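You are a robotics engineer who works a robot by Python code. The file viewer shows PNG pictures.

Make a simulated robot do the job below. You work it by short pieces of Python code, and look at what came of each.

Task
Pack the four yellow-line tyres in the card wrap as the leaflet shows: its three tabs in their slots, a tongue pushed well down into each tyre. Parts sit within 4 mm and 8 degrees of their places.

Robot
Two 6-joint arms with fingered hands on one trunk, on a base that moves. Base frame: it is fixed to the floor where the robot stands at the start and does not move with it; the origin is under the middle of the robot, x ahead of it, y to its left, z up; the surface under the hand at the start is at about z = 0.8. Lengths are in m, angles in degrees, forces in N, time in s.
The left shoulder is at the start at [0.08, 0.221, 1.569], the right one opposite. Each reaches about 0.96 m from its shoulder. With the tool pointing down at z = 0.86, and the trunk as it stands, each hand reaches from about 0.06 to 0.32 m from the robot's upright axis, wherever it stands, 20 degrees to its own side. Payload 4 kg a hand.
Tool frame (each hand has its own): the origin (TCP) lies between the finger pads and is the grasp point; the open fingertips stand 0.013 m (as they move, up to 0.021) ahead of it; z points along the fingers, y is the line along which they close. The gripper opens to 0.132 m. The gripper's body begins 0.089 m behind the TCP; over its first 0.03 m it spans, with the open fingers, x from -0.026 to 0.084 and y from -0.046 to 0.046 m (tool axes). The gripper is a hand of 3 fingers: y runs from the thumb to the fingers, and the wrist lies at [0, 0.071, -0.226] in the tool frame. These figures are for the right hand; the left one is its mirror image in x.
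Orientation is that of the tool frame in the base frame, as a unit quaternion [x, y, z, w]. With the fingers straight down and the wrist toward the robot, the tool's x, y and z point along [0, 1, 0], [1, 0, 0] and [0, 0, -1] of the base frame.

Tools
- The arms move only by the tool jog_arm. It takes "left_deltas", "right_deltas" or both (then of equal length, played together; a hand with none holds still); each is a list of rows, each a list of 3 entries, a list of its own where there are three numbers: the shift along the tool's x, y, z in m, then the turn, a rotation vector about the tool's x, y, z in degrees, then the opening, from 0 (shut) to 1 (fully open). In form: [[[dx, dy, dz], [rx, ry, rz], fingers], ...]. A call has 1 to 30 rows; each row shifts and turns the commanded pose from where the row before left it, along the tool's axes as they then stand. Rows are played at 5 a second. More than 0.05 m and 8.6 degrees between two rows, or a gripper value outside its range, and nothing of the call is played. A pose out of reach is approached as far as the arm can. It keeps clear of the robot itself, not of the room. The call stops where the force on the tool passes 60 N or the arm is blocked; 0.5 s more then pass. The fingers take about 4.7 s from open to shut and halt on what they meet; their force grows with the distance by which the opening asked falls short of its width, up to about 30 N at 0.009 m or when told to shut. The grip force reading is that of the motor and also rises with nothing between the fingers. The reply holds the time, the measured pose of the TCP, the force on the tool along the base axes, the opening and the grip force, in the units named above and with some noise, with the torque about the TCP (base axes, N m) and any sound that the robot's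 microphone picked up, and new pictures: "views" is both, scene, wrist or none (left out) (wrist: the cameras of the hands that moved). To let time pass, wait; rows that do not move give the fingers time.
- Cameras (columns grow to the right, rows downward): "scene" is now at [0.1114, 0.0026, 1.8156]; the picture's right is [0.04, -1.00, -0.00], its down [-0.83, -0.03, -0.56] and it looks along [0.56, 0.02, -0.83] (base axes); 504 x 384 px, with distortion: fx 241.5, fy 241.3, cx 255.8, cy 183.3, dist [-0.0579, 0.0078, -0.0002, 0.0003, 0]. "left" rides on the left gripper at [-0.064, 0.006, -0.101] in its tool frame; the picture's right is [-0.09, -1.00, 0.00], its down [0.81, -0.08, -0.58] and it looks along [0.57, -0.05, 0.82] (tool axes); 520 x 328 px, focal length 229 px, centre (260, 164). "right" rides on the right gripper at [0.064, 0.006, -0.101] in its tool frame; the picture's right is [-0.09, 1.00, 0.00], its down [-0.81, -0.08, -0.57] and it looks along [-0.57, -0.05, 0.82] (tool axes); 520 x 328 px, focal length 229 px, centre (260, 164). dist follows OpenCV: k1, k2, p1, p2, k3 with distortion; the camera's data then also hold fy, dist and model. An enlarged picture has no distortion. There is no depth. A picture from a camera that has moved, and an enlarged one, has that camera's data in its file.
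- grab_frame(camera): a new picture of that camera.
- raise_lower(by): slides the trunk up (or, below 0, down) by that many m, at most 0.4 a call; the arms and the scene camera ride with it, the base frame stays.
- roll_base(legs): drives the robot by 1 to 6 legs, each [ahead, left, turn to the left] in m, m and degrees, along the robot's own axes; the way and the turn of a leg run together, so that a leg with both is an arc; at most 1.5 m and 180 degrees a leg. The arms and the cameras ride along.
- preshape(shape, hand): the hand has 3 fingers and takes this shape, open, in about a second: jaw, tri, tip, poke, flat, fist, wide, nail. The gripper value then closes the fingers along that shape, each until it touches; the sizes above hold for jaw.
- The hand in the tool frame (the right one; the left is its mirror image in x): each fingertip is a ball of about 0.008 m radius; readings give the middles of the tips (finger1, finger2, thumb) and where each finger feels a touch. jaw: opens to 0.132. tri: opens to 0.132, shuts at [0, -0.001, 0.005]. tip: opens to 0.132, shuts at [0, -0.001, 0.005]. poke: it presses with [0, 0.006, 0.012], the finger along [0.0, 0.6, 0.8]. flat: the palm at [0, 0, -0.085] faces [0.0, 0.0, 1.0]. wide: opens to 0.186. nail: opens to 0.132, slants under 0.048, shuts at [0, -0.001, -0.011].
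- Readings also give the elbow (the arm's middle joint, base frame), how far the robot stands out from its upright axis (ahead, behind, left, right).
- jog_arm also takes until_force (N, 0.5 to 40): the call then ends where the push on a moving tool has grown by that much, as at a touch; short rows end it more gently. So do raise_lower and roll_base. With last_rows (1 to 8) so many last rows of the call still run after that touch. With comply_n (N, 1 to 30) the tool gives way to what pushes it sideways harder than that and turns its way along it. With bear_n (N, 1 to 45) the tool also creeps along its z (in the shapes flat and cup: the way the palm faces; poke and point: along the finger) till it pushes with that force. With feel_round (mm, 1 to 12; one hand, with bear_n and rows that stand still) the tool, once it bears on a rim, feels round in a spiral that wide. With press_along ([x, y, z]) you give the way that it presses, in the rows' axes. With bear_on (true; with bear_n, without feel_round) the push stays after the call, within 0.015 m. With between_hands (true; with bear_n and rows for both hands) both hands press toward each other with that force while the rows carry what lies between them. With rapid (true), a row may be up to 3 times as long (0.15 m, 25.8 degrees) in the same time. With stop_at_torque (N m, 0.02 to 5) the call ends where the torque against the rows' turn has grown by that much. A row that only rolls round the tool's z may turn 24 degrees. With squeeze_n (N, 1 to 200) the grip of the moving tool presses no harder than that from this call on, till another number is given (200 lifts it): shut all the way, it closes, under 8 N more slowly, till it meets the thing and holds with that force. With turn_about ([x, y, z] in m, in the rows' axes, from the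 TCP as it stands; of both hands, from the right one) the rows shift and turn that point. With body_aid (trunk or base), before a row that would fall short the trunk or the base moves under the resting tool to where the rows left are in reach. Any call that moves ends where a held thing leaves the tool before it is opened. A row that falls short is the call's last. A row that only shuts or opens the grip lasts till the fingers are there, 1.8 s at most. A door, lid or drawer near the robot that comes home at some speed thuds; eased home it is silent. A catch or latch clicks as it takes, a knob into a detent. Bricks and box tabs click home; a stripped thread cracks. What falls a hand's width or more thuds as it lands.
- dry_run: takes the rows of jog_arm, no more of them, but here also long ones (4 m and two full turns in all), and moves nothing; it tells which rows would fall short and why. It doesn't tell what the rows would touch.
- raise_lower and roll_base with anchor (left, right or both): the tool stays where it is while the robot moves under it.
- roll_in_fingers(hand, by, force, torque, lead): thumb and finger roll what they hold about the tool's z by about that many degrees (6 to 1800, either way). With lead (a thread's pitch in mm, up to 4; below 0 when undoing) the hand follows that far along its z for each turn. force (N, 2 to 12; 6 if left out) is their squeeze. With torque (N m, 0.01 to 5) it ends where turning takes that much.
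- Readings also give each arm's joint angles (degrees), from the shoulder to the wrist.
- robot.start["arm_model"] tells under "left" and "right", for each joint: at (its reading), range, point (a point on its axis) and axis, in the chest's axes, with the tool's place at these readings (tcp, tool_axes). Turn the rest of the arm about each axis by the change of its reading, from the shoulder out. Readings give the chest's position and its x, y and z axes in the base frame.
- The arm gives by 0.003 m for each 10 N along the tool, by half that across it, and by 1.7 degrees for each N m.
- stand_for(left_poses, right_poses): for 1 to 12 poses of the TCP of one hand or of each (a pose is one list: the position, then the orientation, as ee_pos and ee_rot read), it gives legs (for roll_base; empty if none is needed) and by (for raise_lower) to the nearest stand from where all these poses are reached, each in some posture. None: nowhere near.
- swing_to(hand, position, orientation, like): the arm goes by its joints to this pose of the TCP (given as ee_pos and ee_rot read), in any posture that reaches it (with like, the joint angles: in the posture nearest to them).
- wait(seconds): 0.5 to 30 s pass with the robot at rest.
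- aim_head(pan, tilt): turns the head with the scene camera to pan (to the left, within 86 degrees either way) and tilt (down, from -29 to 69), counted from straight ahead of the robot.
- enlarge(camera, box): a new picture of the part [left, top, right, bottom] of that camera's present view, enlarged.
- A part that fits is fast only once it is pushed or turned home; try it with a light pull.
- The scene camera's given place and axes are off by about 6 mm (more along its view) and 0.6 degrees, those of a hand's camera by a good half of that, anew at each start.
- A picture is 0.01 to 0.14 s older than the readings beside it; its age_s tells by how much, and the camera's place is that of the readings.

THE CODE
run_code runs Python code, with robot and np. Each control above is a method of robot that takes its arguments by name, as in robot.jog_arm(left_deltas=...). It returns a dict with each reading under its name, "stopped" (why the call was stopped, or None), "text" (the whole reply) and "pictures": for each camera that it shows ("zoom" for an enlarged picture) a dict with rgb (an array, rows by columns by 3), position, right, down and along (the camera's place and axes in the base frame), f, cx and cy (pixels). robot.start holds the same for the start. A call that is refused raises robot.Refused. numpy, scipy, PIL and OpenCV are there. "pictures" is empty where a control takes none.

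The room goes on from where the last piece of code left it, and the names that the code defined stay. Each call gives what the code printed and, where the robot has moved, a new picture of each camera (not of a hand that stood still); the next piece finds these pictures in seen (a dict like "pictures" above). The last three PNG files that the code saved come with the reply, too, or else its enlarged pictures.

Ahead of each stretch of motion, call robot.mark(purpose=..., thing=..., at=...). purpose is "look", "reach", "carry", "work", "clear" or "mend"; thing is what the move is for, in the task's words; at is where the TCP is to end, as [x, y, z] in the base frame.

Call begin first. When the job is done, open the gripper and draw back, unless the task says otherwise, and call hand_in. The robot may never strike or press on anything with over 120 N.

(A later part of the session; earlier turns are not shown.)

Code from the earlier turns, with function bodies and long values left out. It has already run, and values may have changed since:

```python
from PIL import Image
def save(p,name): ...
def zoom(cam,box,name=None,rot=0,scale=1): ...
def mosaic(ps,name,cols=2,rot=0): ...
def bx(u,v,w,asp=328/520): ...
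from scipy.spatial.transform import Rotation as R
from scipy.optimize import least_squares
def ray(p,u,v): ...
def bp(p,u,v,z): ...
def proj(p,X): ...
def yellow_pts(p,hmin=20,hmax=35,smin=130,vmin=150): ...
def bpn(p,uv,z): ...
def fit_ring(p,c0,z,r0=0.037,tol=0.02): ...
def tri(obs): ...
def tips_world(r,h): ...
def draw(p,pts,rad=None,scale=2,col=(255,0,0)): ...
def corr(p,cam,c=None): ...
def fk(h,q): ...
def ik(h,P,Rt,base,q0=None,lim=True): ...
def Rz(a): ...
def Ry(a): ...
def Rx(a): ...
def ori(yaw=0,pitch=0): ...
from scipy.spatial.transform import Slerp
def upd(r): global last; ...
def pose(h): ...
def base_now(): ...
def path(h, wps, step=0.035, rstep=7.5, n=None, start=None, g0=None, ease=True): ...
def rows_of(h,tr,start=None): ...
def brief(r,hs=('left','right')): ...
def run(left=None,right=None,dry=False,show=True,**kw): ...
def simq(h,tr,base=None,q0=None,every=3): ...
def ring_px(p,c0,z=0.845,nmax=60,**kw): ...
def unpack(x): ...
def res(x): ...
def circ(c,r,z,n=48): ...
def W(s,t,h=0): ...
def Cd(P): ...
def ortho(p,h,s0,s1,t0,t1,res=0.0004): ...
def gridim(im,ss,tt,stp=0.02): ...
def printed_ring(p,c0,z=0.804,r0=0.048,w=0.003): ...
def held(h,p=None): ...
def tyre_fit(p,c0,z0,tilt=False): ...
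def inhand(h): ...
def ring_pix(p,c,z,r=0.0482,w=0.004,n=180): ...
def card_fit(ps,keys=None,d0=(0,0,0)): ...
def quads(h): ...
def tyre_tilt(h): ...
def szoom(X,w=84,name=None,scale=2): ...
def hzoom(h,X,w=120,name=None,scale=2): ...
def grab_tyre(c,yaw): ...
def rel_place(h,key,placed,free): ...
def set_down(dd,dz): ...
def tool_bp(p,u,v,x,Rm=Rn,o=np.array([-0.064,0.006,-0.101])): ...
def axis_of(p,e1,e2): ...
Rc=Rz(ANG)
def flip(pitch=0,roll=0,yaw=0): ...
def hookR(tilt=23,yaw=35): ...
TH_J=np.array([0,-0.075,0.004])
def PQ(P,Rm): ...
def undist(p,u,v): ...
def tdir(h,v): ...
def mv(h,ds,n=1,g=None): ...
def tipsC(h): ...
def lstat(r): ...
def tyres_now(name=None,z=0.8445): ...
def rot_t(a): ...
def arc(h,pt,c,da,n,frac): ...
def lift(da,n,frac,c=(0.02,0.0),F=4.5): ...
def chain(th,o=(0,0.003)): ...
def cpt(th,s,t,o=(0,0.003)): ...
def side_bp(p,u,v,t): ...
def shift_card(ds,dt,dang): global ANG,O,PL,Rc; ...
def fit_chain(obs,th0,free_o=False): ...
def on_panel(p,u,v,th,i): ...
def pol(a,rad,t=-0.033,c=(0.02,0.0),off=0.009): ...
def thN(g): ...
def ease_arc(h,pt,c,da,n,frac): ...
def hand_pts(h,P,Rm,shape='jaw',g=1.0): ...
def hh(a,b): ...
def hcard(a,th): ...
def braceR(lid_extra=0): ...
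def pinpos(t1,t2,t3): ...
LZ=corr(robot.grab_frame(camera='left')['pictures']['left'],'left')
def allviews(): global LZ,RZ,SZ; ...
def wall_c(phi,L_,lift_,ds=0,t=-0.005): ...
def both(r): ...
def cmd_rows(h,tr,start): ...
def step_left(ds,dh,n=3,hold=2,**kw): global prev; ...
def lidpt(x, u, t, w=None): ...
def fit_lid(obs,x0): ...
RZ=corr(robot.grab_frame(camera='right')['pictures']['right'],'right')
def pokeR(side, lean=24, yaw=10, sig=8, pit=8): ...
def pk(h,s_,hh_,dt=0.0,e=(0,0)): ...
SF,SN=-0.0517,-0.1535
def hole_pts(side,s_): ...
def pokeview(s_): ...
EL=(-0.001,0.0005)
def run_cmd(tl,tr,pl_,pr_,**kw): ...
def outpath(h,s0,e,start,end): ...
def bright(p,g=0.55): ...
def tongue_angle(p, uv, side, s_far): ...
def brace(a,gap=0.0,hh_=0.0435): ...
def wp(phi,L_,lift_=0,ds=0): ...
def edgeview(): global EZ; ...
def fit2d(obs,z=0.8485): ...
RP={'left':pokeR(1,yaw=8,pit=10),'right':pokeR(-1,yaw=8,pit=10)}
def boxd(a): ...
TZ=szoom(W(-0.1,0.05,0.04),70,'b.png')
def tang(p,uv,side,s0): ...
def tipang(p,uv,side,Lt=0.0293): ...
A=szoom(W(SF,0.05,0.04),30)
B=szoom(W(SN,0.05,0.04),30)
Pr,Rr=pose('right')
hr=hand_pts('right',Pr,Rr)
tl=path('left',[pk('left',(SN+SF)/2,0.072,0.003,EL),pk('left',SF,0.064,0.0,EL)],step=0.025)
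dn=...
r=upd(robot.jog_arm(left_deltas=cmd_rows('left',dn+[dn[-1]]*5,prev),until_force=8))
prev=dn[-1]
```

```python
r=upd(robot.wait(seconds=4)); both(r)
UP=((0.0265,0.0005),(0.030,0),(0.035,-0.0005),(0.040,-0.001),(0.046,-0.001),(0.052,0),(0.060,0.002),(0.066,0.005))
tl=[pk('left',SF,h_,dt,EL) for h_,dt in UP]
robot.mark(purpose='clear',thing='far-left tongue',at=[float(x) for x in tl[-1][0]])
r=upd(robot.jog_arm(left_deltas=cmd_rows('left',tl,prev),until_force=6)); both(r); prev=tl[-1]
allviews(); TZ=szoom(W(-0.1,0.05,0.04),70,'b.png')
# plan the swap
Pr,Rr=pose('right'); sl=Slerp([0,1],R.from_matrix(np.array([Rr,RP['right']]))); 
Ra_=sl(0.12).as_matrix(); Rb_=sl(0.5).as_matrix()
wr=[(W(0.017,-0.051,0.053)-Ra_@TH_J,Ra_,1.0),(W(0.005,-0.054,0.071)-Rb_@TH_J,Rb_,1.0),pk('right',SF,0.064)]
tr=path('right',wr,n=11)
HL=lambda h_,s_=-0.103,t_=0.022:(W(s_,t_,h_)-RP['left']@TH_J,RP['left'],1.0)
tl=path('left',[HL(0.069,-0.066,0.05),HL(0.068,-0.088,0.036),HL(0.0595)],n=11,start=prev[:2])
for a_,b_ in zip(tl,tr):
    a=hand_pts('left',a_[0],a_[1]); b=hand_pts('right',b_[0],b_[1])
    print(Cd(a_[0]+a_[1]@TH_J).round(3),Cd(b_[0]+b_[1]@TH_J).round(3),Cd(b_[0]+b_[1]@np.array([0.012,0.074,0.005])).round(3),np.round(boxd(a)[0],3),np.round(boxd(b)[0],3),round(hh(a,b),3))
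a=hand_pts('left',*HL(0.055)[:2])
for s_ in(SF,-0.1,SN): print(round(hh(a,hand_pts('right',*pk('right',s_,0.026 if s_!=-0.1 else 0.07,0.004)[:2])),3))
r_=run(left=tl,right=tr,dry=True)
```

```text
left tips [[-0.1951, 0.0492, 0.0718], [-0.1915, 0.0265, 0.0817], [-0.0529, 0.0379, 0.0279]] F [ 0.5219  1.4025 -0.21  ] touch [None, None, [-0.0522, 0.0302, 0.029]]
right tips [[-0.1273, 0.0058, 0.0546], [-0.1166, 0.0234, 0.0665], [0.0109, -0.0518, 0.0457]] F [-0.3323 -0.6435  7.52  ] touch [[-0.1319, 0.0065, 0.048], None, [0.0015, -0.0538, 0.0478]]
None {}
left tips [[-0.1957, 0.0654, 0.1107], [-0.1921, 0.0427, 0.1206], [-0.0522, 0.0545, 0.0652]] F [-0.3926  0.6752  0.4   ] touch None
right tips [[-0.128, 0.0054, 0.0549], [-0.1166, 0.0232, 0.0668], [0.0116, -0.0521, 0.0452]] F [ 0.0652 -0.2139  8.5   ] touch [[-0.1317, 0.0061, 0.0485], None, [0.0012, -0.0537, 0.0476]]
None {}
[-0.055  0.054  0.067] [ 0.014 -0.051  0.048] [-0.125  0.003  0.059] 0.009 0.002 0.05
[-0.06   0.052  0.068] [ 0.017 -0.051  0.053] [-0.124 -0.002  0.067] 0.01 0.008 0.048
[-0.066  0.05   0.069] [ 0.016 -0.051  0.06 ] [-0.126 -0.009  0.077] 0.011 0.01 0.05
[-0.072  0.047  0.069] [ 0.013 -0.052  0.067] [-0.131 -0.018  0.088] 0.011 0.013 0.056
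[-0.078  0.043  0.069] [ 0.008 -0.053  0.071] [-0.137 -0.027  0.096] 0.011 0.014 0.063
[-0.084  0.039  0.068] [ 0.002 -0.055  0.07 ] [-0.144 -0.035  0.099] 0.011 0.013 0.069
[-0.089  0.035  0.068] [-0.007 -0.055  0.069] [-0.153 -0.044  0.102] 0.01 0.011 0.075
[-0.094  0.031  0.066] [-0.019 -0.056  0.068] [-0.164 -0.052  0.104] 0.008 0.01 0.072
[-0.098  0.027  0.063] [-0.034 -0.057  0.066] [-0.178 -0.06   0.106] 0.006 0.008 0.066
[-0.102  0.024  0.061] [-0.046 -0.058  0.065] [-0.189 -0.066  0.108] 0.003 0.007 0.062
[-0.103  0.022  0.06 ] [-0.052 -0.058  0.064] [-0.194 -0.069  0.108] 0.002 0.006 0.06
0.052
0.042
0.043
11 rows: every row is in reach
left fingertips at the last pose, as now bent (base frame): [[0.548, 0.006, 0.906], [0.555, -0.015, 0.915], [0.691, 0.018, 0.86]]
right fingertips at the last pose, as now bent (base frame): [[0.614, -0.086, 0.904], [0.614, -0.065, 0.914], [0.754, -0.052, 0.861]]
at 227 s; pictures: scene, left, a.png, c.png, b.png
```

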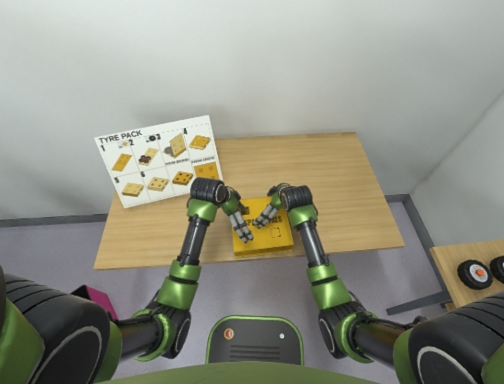

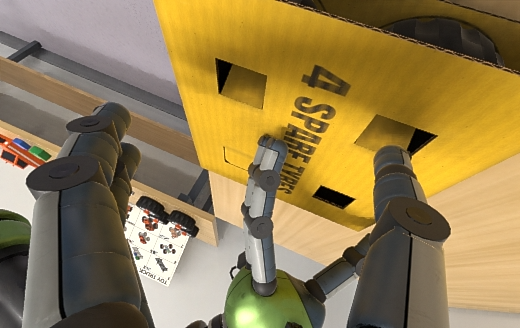

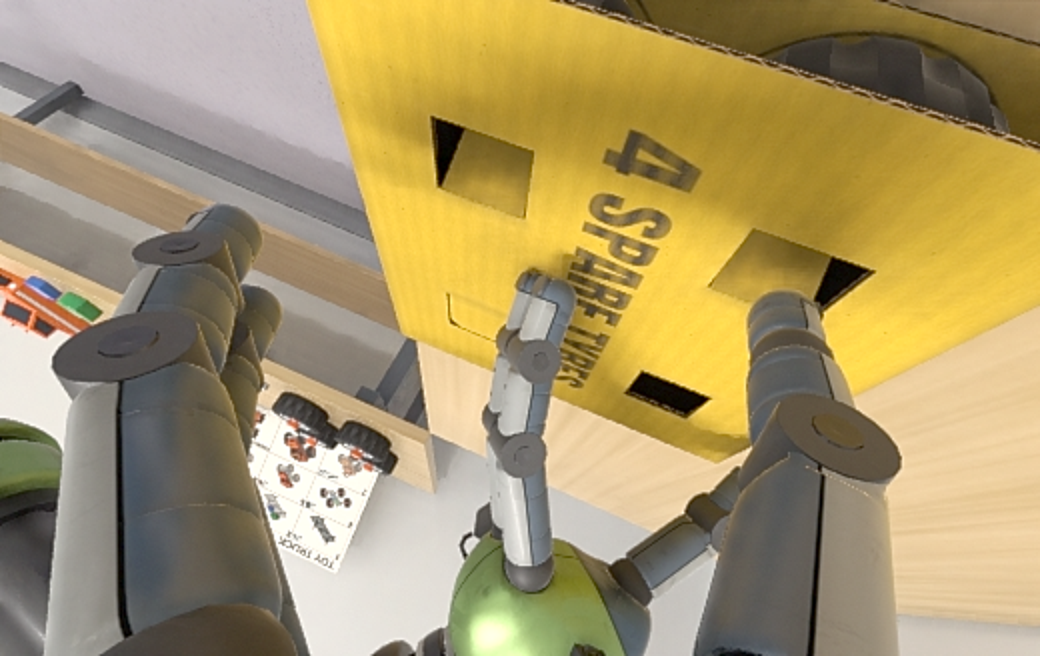

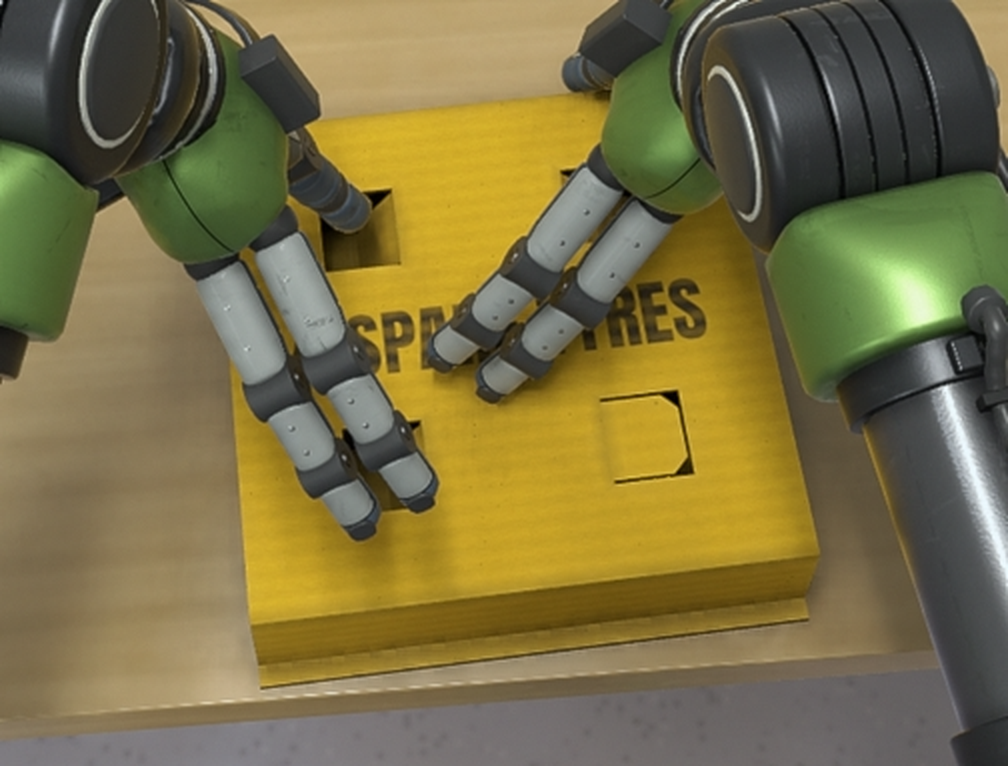

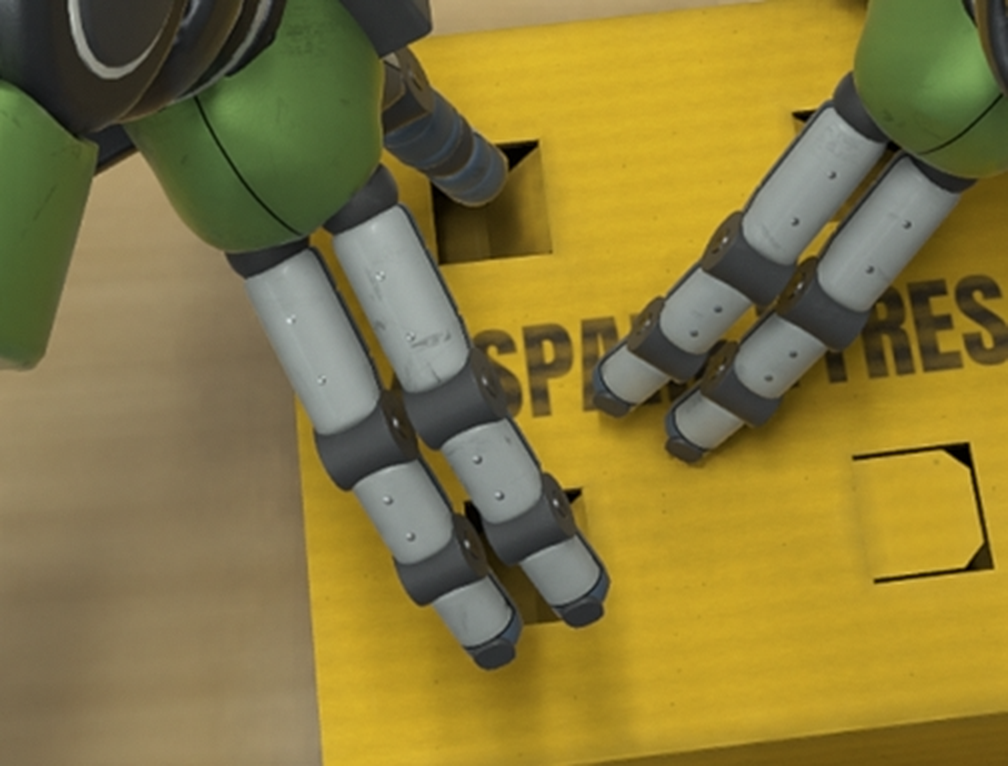

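```python
print('FL',tang(LZ,(832,256),1,SF),tipang(TZ,(490,255),1))
rr_=[[[float(x) for x in Rr.T@(Rc@np.array([0.0005,0,0.0035]))],[0,0,0],1.0]]+cmd_rows('right',tr,(Pr,Rr))
tl=path('left',[HL(0.069,-0.066,0.05),HL(0.068,-0.088,0.033),HL(0.0595,-0.105,0.014)],n=12,start=prev[:2])
print(min(hh(hand_pts('left',a_[0],a_[1]),hand_pts('right',b_[0],b_[1])) for a_,b_ in zip(tl[1:],tr)))
robot.mark(purpose='reach',thing='far-right tongue',at=[float(x) for x in tr[-1][0]])
r=upd(robot.jog_arm(left_deltas=cmd_rows('left',tl,prev),right_deltas=rr_)); both(r); prev=tl[-1]
assert not r['stopped']
robot.mark(purpose='work',thing='card wrap',at=[float(x) for x in HL(0.055,-0.105,0.014)[0]])
r=upd(robot.jog_arm(left_deltas=cmd_rows('left',[HL(h_,-0.105,0.014) for h_ in(0.057,0.055,0.0535,0.052,0.052,0.052)],prev),until_force=9)); both(r)
PV=pokeview(SF)
```

```text
FL (array([-0.0354,  0.044 ,  0.0227]), np.float64(0.0256), np.float64(71.7)) [61.8]
0.04108881512497623
left tips [[-0.2464, 0.0263, 0.1051], [-0.2429, 0.0036, 0.115], [-0.103, 0.0149, 0.0594]] F [-0.2791  0.1488 -0.1   ] touch None
right tips [[-0.1945, -0.0699, 0.1062], [-0.191, -0.0479, 0.1161], [-0.0518, -0.0595, 0.0643]] F [-0.1989 -0.5748  0.5   ] touch None
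None {}
left tips [[-0.2475, 0.0249, 0.1002], [-0.2441, 0.0023, 0.1103], [-0.1047, 0.0133, 0.0588]] F [-0.8609  0.1866  8.4   ] touch [None, None, [-0.0974, 0.0156, 0.049]]
right tips [[-0.1942, -0.0699, 0.1064], [-0.1907, -0.0479, 0.1162], [-0.0517, -0.0594, 0.064]] F [0.0154 0.2104 0.02  ] touch None
None {}
at 231 s; pictures: scene, right, left, a.png, b.png, c.png
```

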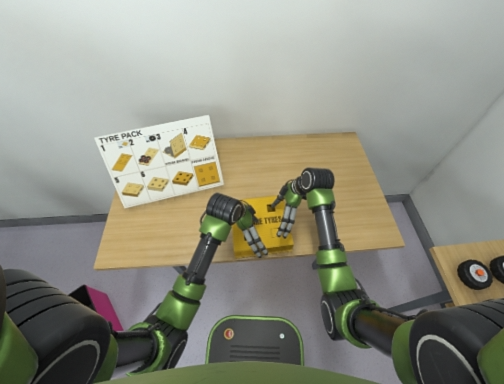

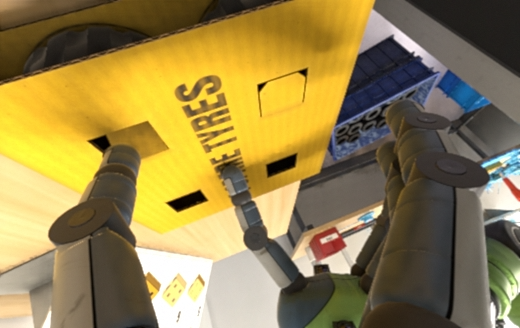

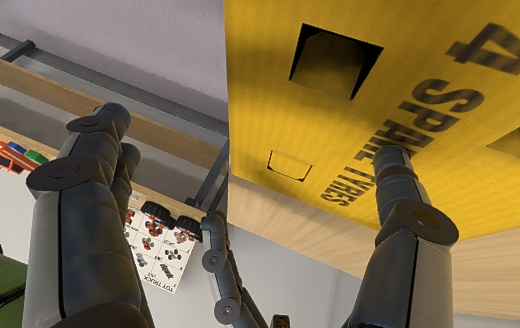

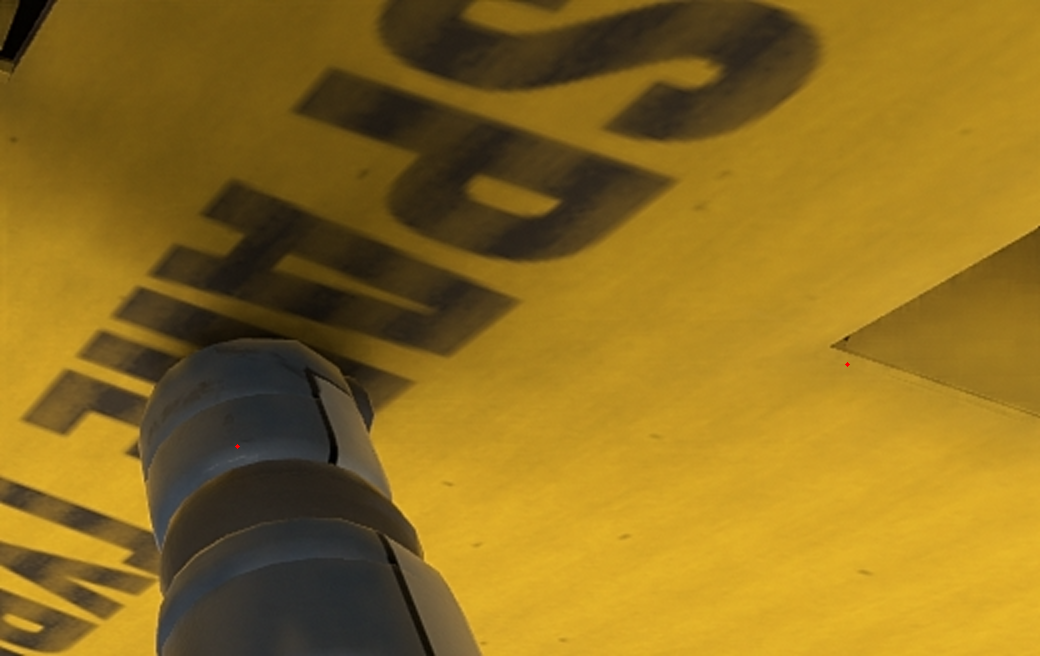

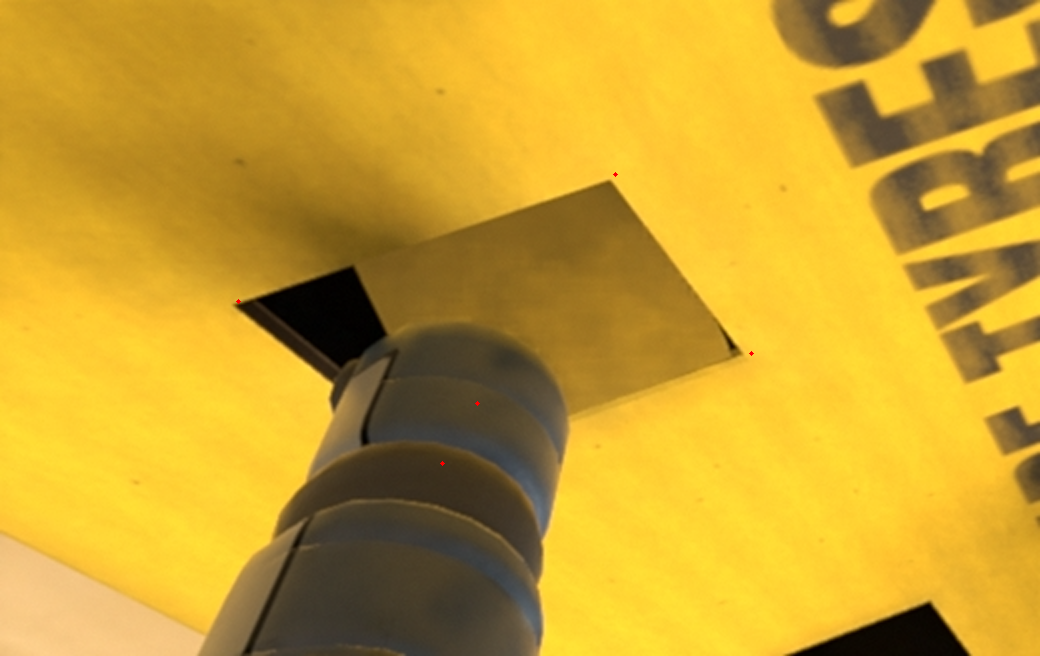

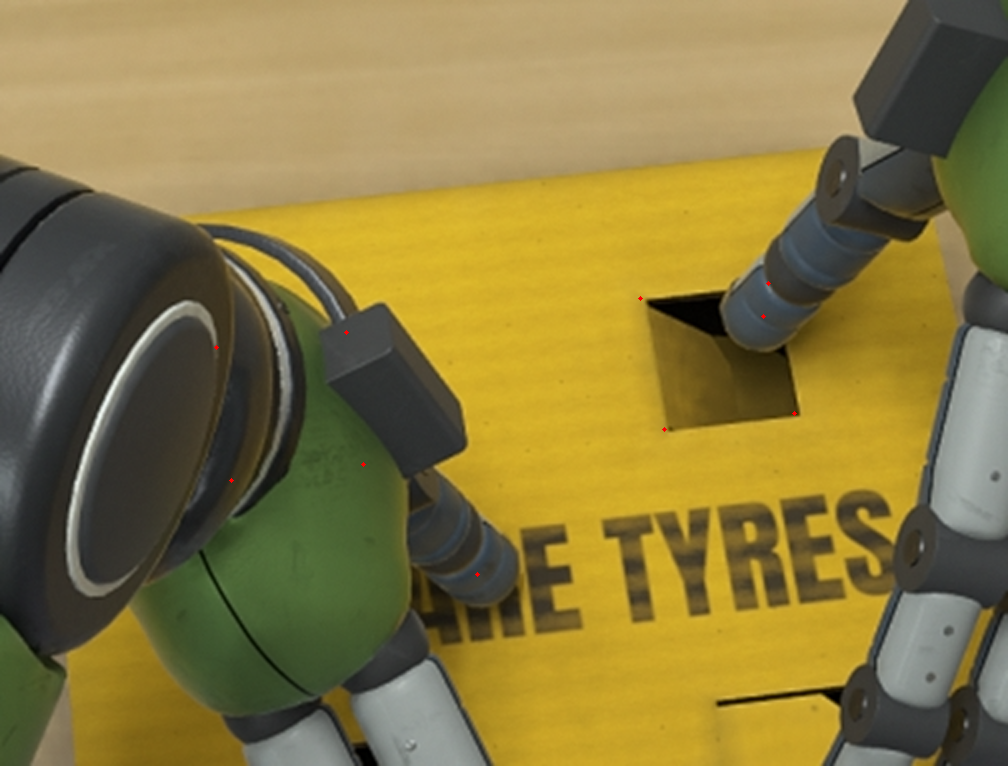

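```python
print('FR before',tipang(PV['scene'],(736,410),-1),tang(PV['right'],(353,265),-1,SF))
DN=((0.057,0),(0.050,0),(0.043,0),(0.037,0),(0.032,0.0005),(0.028,0.0015),(0.026,0.0035))
dn=[pk('right',SF,h_,dt) for h_,dt in DN]
robot.mark(purpose='work',thing='far-right tongue',at=[float(x) for x in dn[-1][0]])
r=run(right=dn+[dn[-1]]*5,until_force=8,show=False); both(r); prevR=dn[-1]
allviews()
```

```text
FR before [48.6] (array([-0.0354, -0.0496,  0.0315]), np.float64(0.0213), np.float64(48.8))
left tips [[-0.2474, 0.0248, 0.1002], [-0.244, 0.0022, 0.1102], [-0.1046, 0.0137, 0.0588]] F [-1.1281  0.4652  8.2   ] touch [None, None, [-0.0979, 0.016, 0.0496]]
right tips [[-0.1952, -0.0489, 0.0708], [-0.1915, -0.0269, 0.0806], [-0.0534, -0.0386, 0.026]] F [ 0.253  -1.7976  0.48  ] touch [None, None, [-0.0524, -0.0295, 0.028]]
None {}
at 234 s; pictures: scene, right, a.png, b.png, c.png
```

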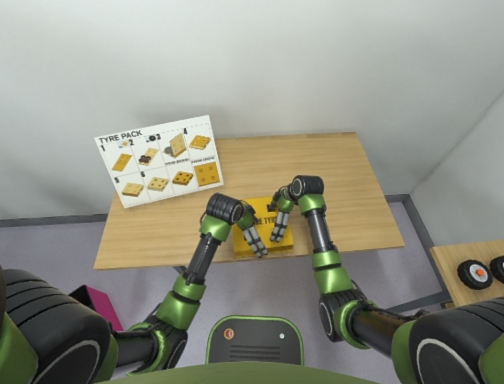

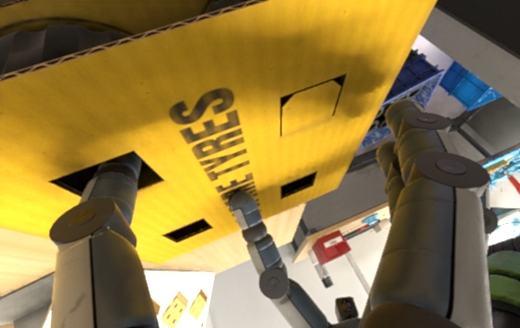

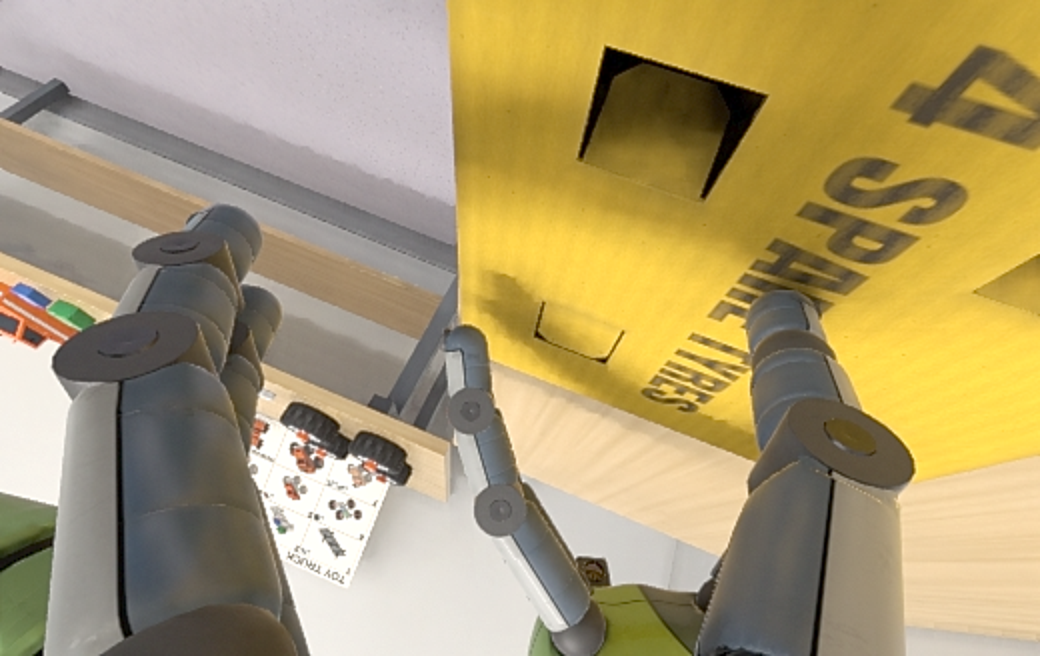

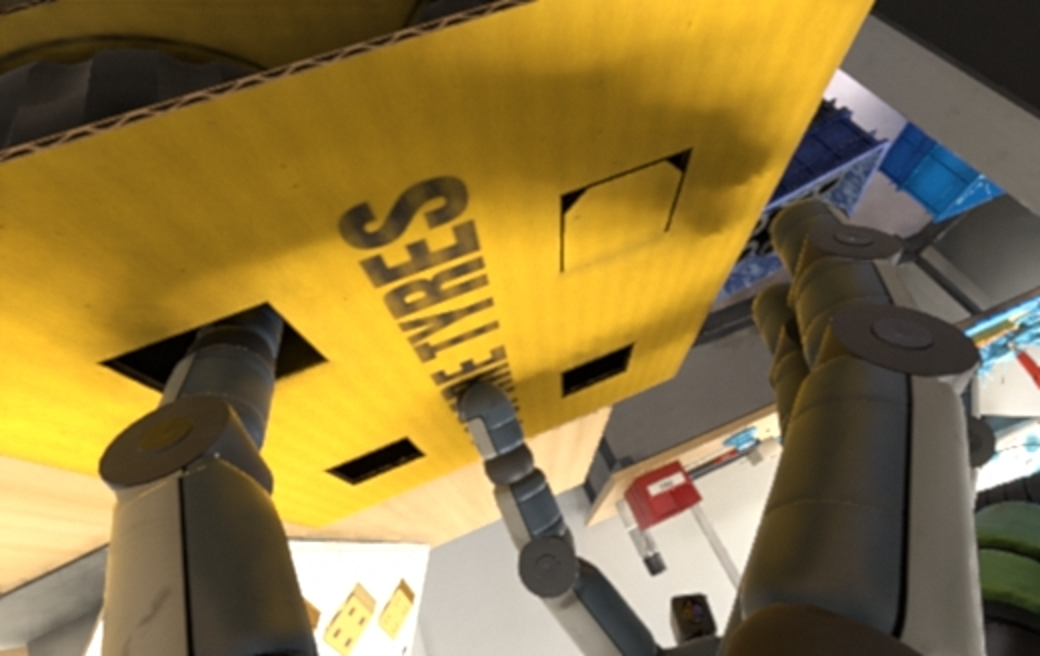

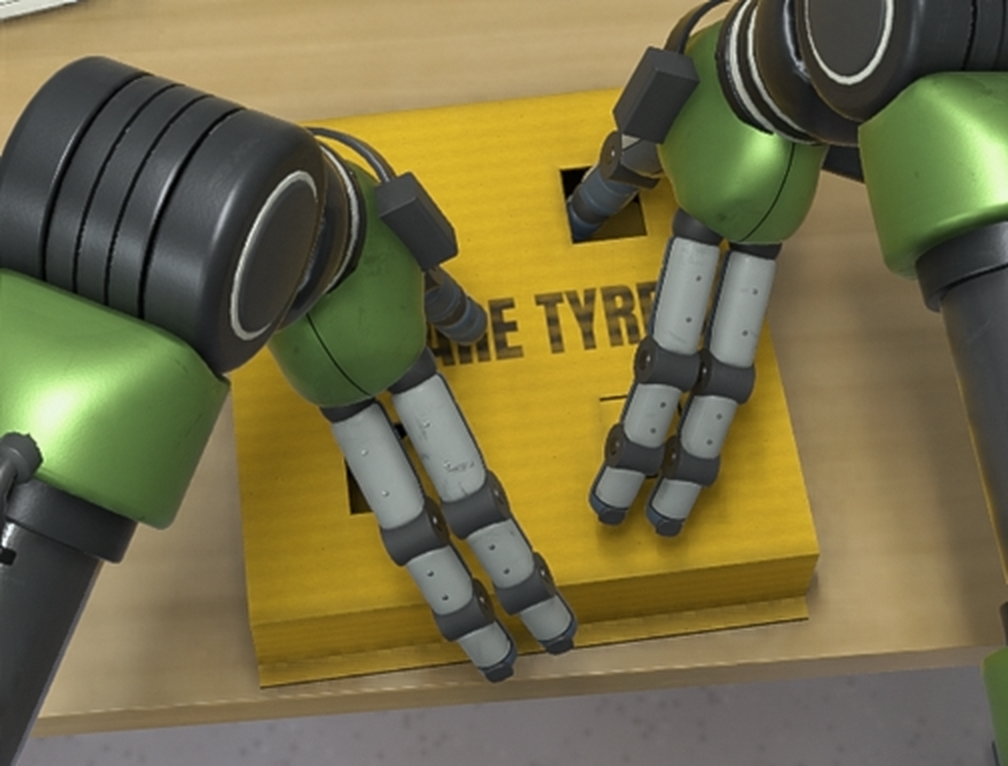

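```python
r=upd(robot.wait(seconds=4)); both(r)
tr=[pk('right',SF,h_,dt) for h_,dt in UP[:-1]+((0.067,0.002),)]
robot.mark(purpose='clear',thing='far-right tongue',at=[float(x) for x in tr[-1][0]])
r=upd(robot.jog_arm(right_deltas=cmd_rows('right',tr,prevR),until_force=6)); both(r); prevR=tr[-1]
assert not r['stopped'] and not r.get('right_touch')
tr=path('right',[pk('right',(SN+SF)/2,0.072,0.003),pk('right',SN,0.064,0.0)],step=0.025,start=prevR[:2])
robot.mark(purpose='reach',thing='near-right tongue',at=[float(x) for x in tr[-1][0]])
r=upd(robot.jog_arm(right_deltas=cmd_rows('right',tr,prevR))); both(r); prevR=tr[-1]
PV=pokeview(SN); TZ=szoom(W(-0.1,-0.05,0.04),70,'a.png')
```

```text
left tips [[-0.2474, 0.0248, 0.1002], [-0.244, 0.0022, 0.1102], [-0.1046, 0.0137, 0.0588]] F [-1.1987  1.0654  8.64  ] touch [None, None, [-0.0974, 0.0159, 0.0486]]
right tips [[-0.1952, -0.049, 0.0707], [-0.1915, -0.0269, 0.0805], [-0.0532, -0.0386, 0.0263]] F [ 0.5595 -1.5453 -0.06  ] touch [None, None, [-0.0515, -0.0299, 0.0272]]
None {}
left tips [[-0.2474, 0.0248, 0.1002], [-0.244, 0.0022, 0.1102], [-0.1046, 0.0137, 0.0588]] F [-0.6031  1.8266  9.    ] touch [None, None, [-0.0978, 0.0159, 0.0491]]
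right tips [[-0.1952, -0.0674, 0.1108], [-0.1915, -0.0453, 0.1206], [-0.0534, -0.0567, 0.066]] F [ 0.6567 -0.3142 -0.4   ] touch None
None {}
left tips [[-0.2473, 0.0249, 0.0999], [-0.244, 0.0023, 0.11], [-0.1045, 0.0133, 0.0586]] F [-1.5089  1.2702  8.3   ] touch [None, None, [-0.0971, 0.0152, 0.0491]]
right tips [[-0.2971, -0.0684, 0.1098], [-0.2934, -0.0464, 0.1196], [-0.1552, -0.0577, 0.0652]] F [0.0017 0.6083 0.3   ] touch None
None {}
at 243 s; pictures: scene, right, b.png, c.png, a.png
```

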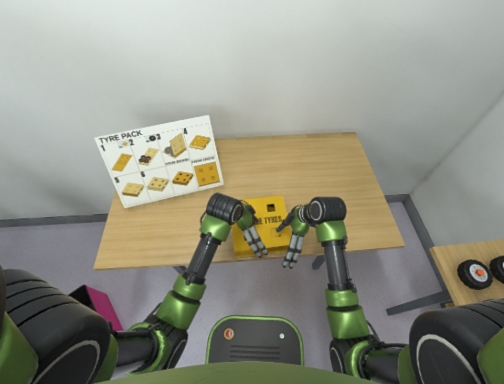

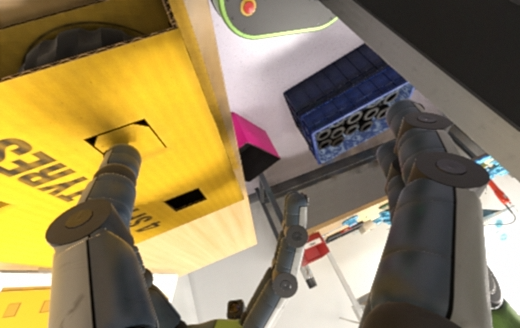

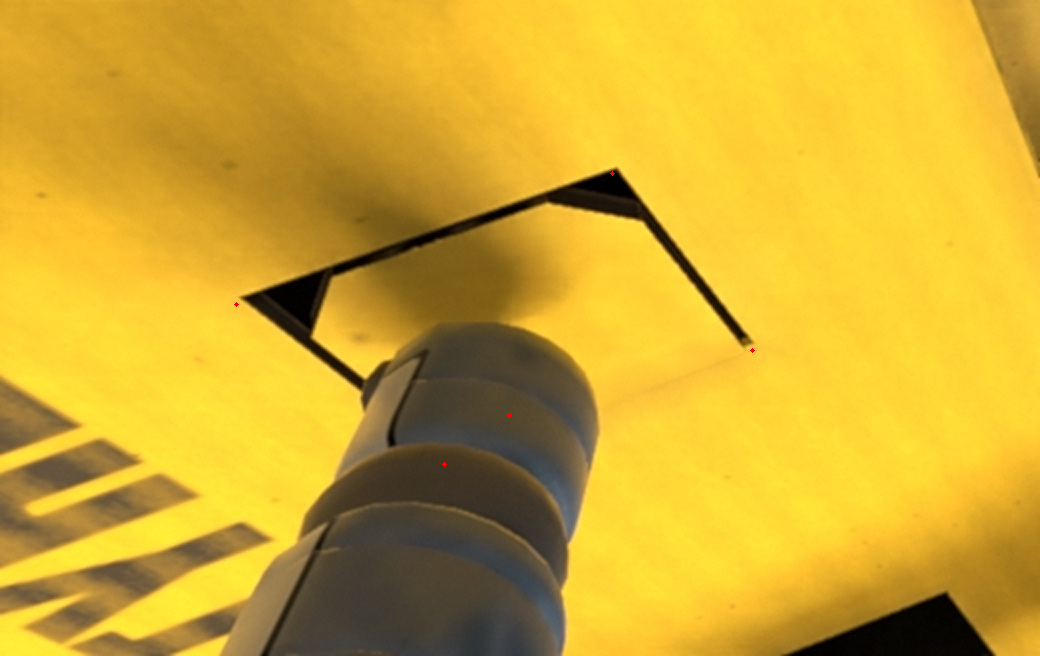

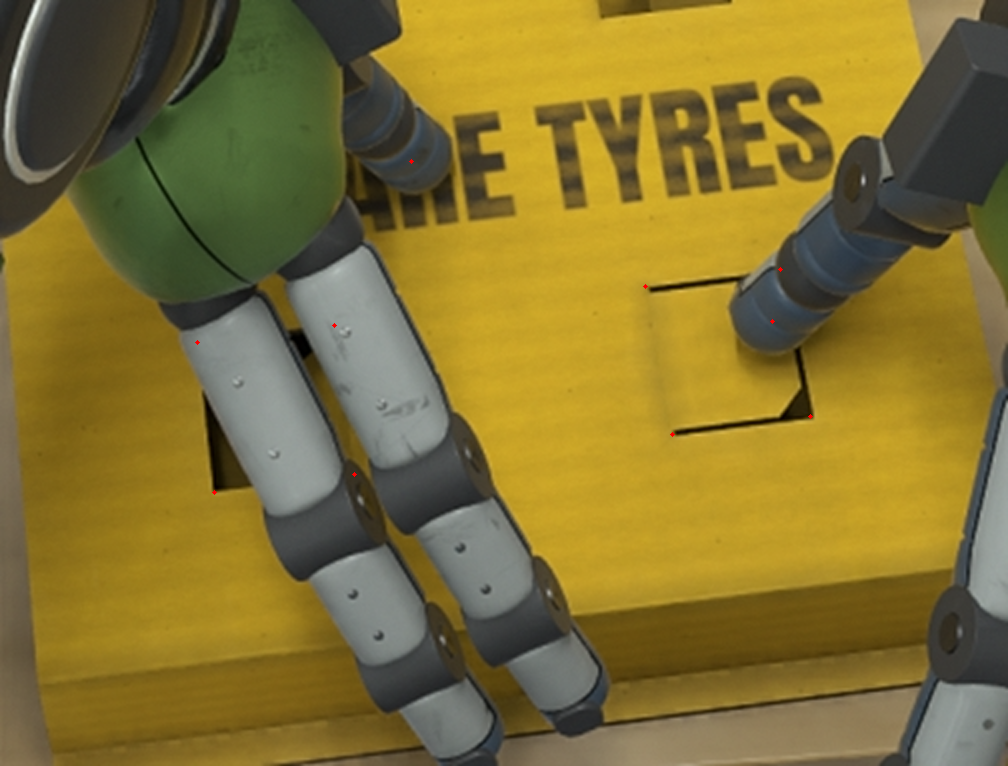

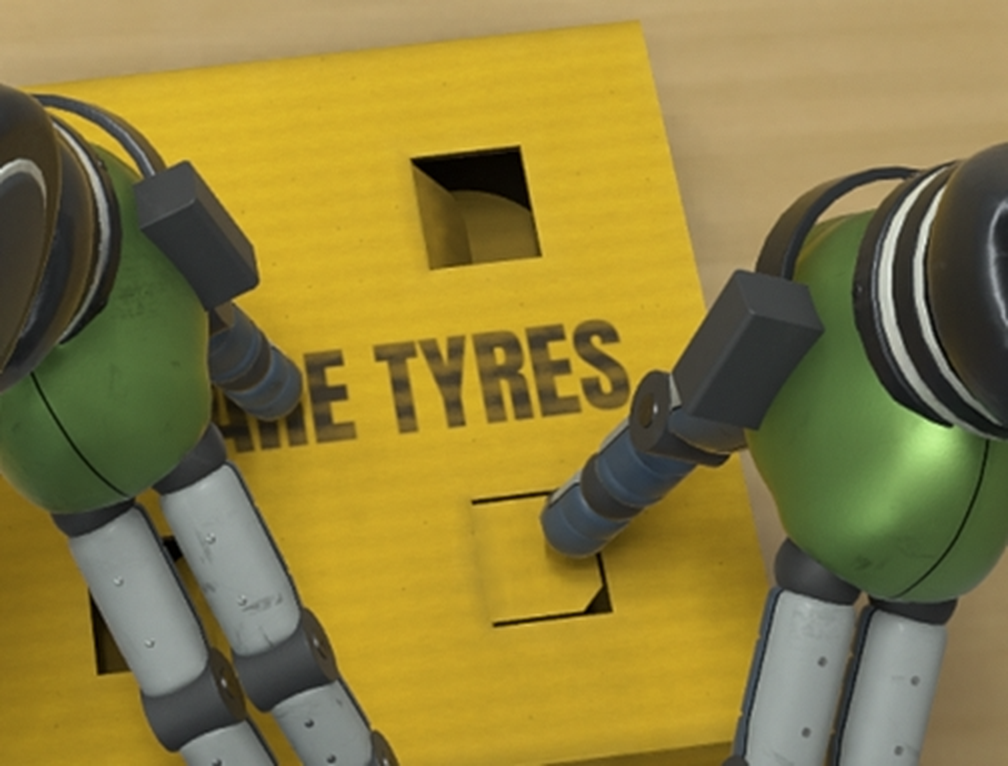

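```python
print('FR',tipang(TZ,(470,258),-1),tang(TZ,(453,194),-1,SF))
ER=(0.001,-0.0005)
dn=[pk('right',SN,h_,dt,ER) for h_,dt in((0.057,0),(0.052,0),(0.047,0),(0.042,0),(0.037,0),(0.032,0.0005),(0.028,0.0015),(0.026,0.0035))]
robot.mark(purpose='work',thing='near-right tongue',at=[float(x) for x in dn[-1][0]])
r=upd(robot.jog_arm(right_deltas=cmd_rows('right',dn+[dn[-1]]*5,prevR),until_force=8)); both(r); prevR=dn[-1]
if not r['stopped']: r=upd(robot.wait(seconds=4)); both(r)
allviews()
```

```text
FR [60.4] (array([-0.0354, -0.0483,  0.0261]), np.float64(0.0246), np.float64(59.3))
left tips [[-0.2472, 0.0247, 0.1003], [-0.2438, 0.002, 0.1103], [-0.1044, 0.0135, 0.0589]] F [-0.4015  1.0418  8.32  ] touch [None, None, [-0.0978, 0.0157, 0.0481]]
right tips [[-0.2947, -0.049, 0.0712], [-0.291, -0.027, 0.081], [-0.1527, -0.0386, 0.0268]] F [ 0.1496 -1.7496  0.78  ] touch [None, None, [-0.1523, -0.0299, 0.0276]]
None {}
left tips [[-0.247, 0.0247, 0.1001], [-0.2436, 0.002, 0.1102], [-0.1042, 0.0134, 0.0585]] F [-0.8735  0.9494  8.5   ] touch [None, None, [-0.0974, 0.0157, 0.049]]
right tips [[-0.2947, -0.0489, 0.071], [-0.2909, -0.0268, 0.0809], [-0.1527, -0.0386, 0.0266]] F [ 0.5342 -1.754   0.07  ] touch [None, None, [-0.1526, -0.0296, 0.0287]]
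None {}
at 250 s; pictures: scene, right, a.png, b.png, c.png
```

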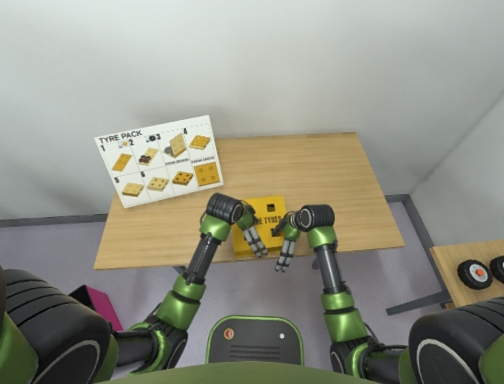

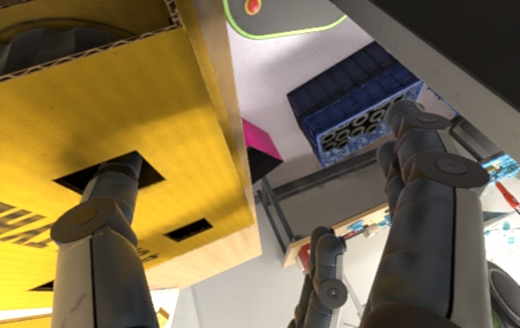

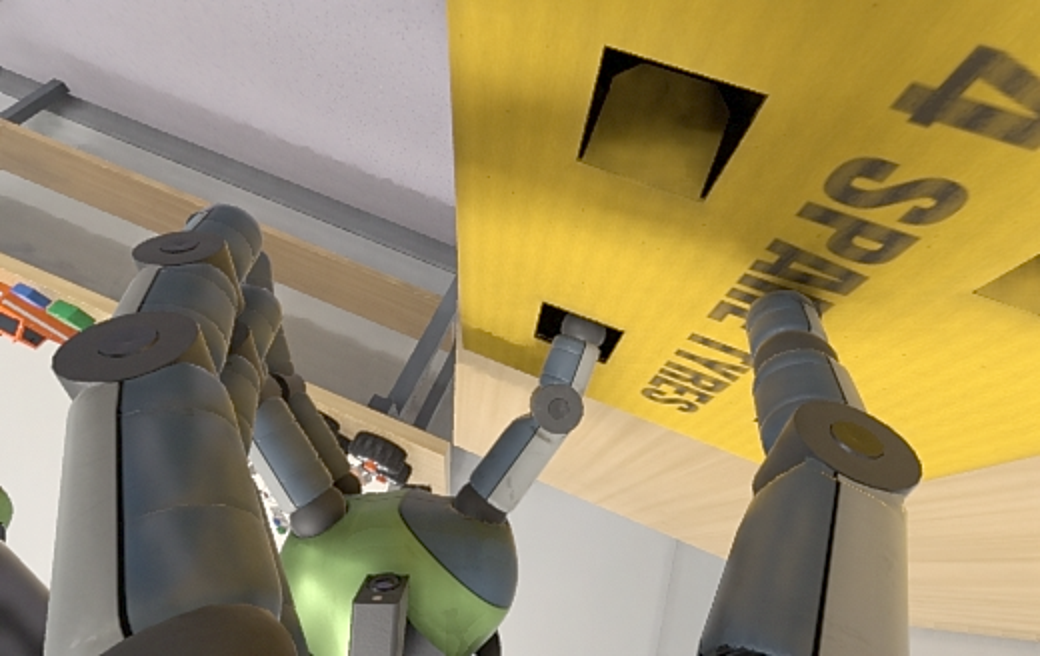

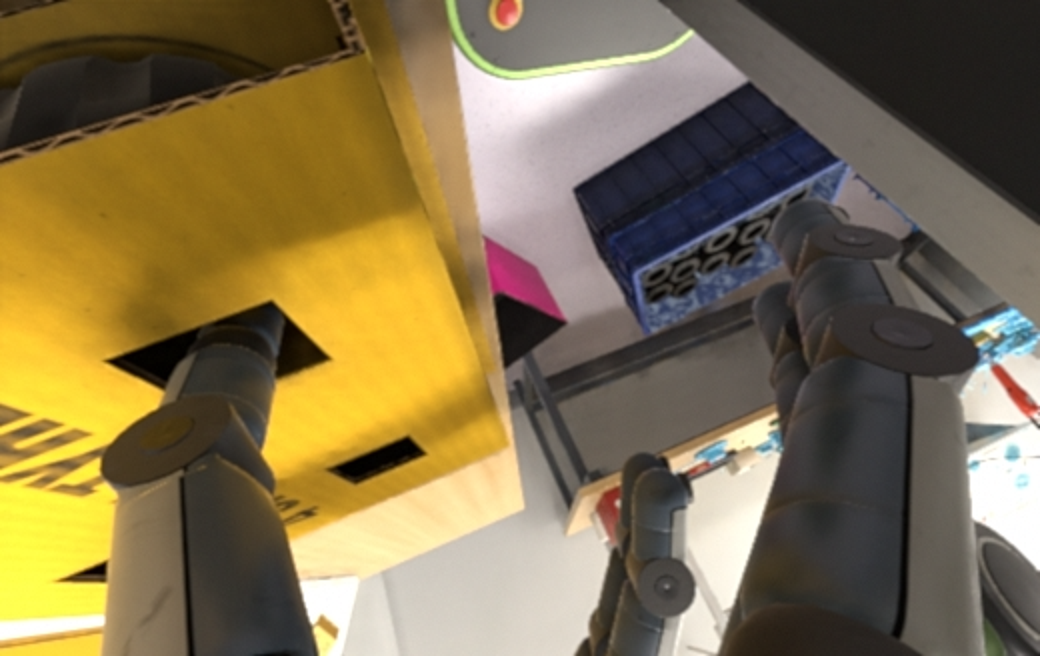

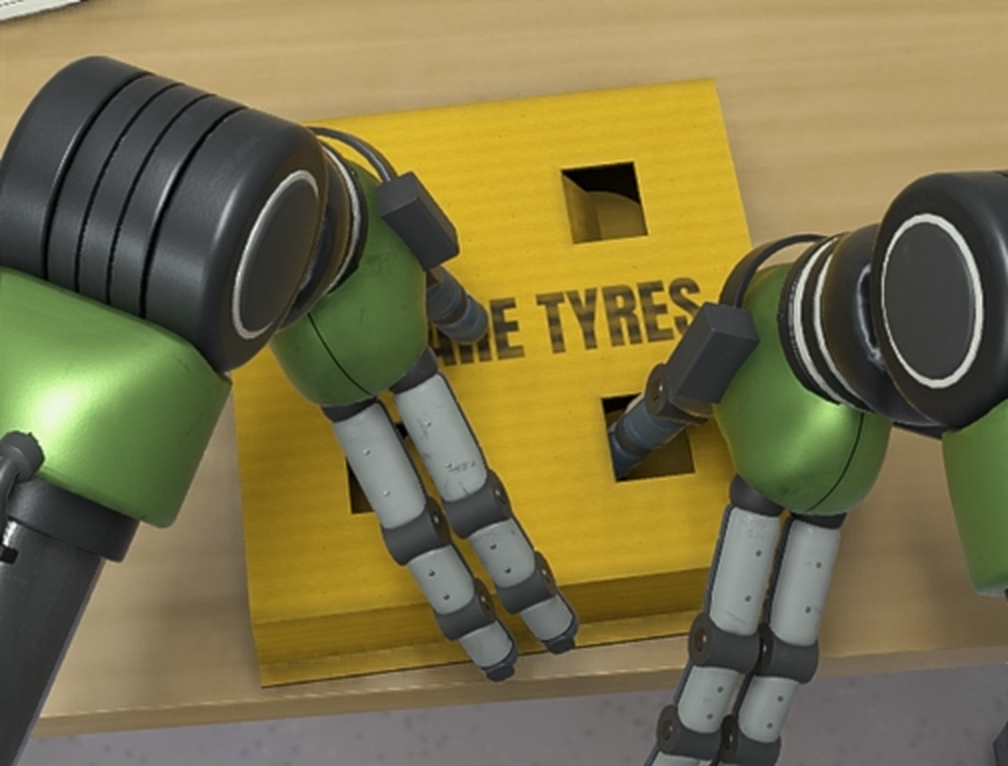

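```python
tr=[pk('right',SN,h_,dt,ER) for h_,dt in UP[:-1]+((0.067,0.002),)]
robot.mark(purpose='clear',thing='near-right tongue',at=[float(x) for x in tr[-1][0]])
r=upd(robot.jog_arm(right_deltas=cmd_rows('right',tr,prevR),until_force=6)); both(r); prevR=tr[-1]
assert not r['stopped'] and not r.get('right_touch')
Pl,Rl=pose('left')
HR=lambda h_,s_,t_:(W(s_,t_,h_)-RP['right']@TH_J,RP['right'],1.0)
tl0=[(Pl+[0,0,0.004],Rl,1.0),(Pl+[0,0,0.012],Rl,1.0)]
tl=tl0+path('left',[HL(0.092,-0.115,0.035),HL(0.112,-0.19,0.165)],n=10,start=tl0[-1][:2])
tr=path('right',[HR(0.09,-0.16,-0.085),HR(0.105,-0.19,-0.165)],n=12,start=prevR[:2])
d_=robot.dry_run(left_deltas=cmd_rows('left',tl,(Pl,Rl)),right_deltas=cmd_rows('right',tr,prevR)); print(d_['text'])
assert 'every row is in reach' in d_['text']
robot.mark(purpose='clear',thing='card wrap',at=[float(x) for x in tl[-1][0]])
r=run_cmd(tl,tr,(Pl,Rl),prevR); prev=tl[-1]; prevR=tr[-1]
LZ=hzoom('left',W(-0.12,0.09,0.02),260); Image.fromarray(bright(LZ,0.7)['rgb']).resize((1040,656),Image.BICUBIC).save('a.png')
RZ=hzoom('right',W(-0.12,-0.09,0.02),260); Image.fromarray(bright(RZ,0.8)['rgb']).resize((1040,656),Image.BICUBIC).save('b.png')
SZ=szoom(W(-0.115,0,0.04),90,'c.png')
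```

```text
left tips [[-0.2471, 0.0248, 0.1002], [-0.2437, 0.0022, 0.1103], [-0.1043, 0.0134, 0.0586]] F [-0.6233  0.5114  9.3   ] touch [None, None, [-0.0969, 0.0156, 0.0478]]
right tips [[-0.295, -0.0686, 0.1112], [-0.2914, -0.0466, 0.1211], [-0.1516, -0.0566, 0.0668]] F [-0.0317  0.4111 -0.1   ] touch None
None {}
right hand would fall short: row 7, 8, 9, 10, 11 (row 7: joint 6 at its end (1 is at the shoulder); short by 0.005 m and 0.0 degrees; another posture of the arm reaches the last pose; with body_aid the robot looks for a place from which the rows are in reach)
left fingertips at the last pose, as now bent (base frame): [[0.439, 0.132, 0.957], [0.446, 0.111, 0.966], [0.58, 0.145, 0.909]]
right fingertips at the last pose, as now bent (base frame): [[0.496, -0.214, 0.951], [0.496, -0.193, 0.961], [0.636, -0.18, 0.906]]
Traceback (most recent call last):
  File "code100", line 11, in <module>
    assert 'every row is in reach' in d_['text']
           ^^^^^^^^^^^^^^^^^^^^^^^^^^^^^^^^^^^^^
AssertionError
at 253 s; pictures: scene, right
```

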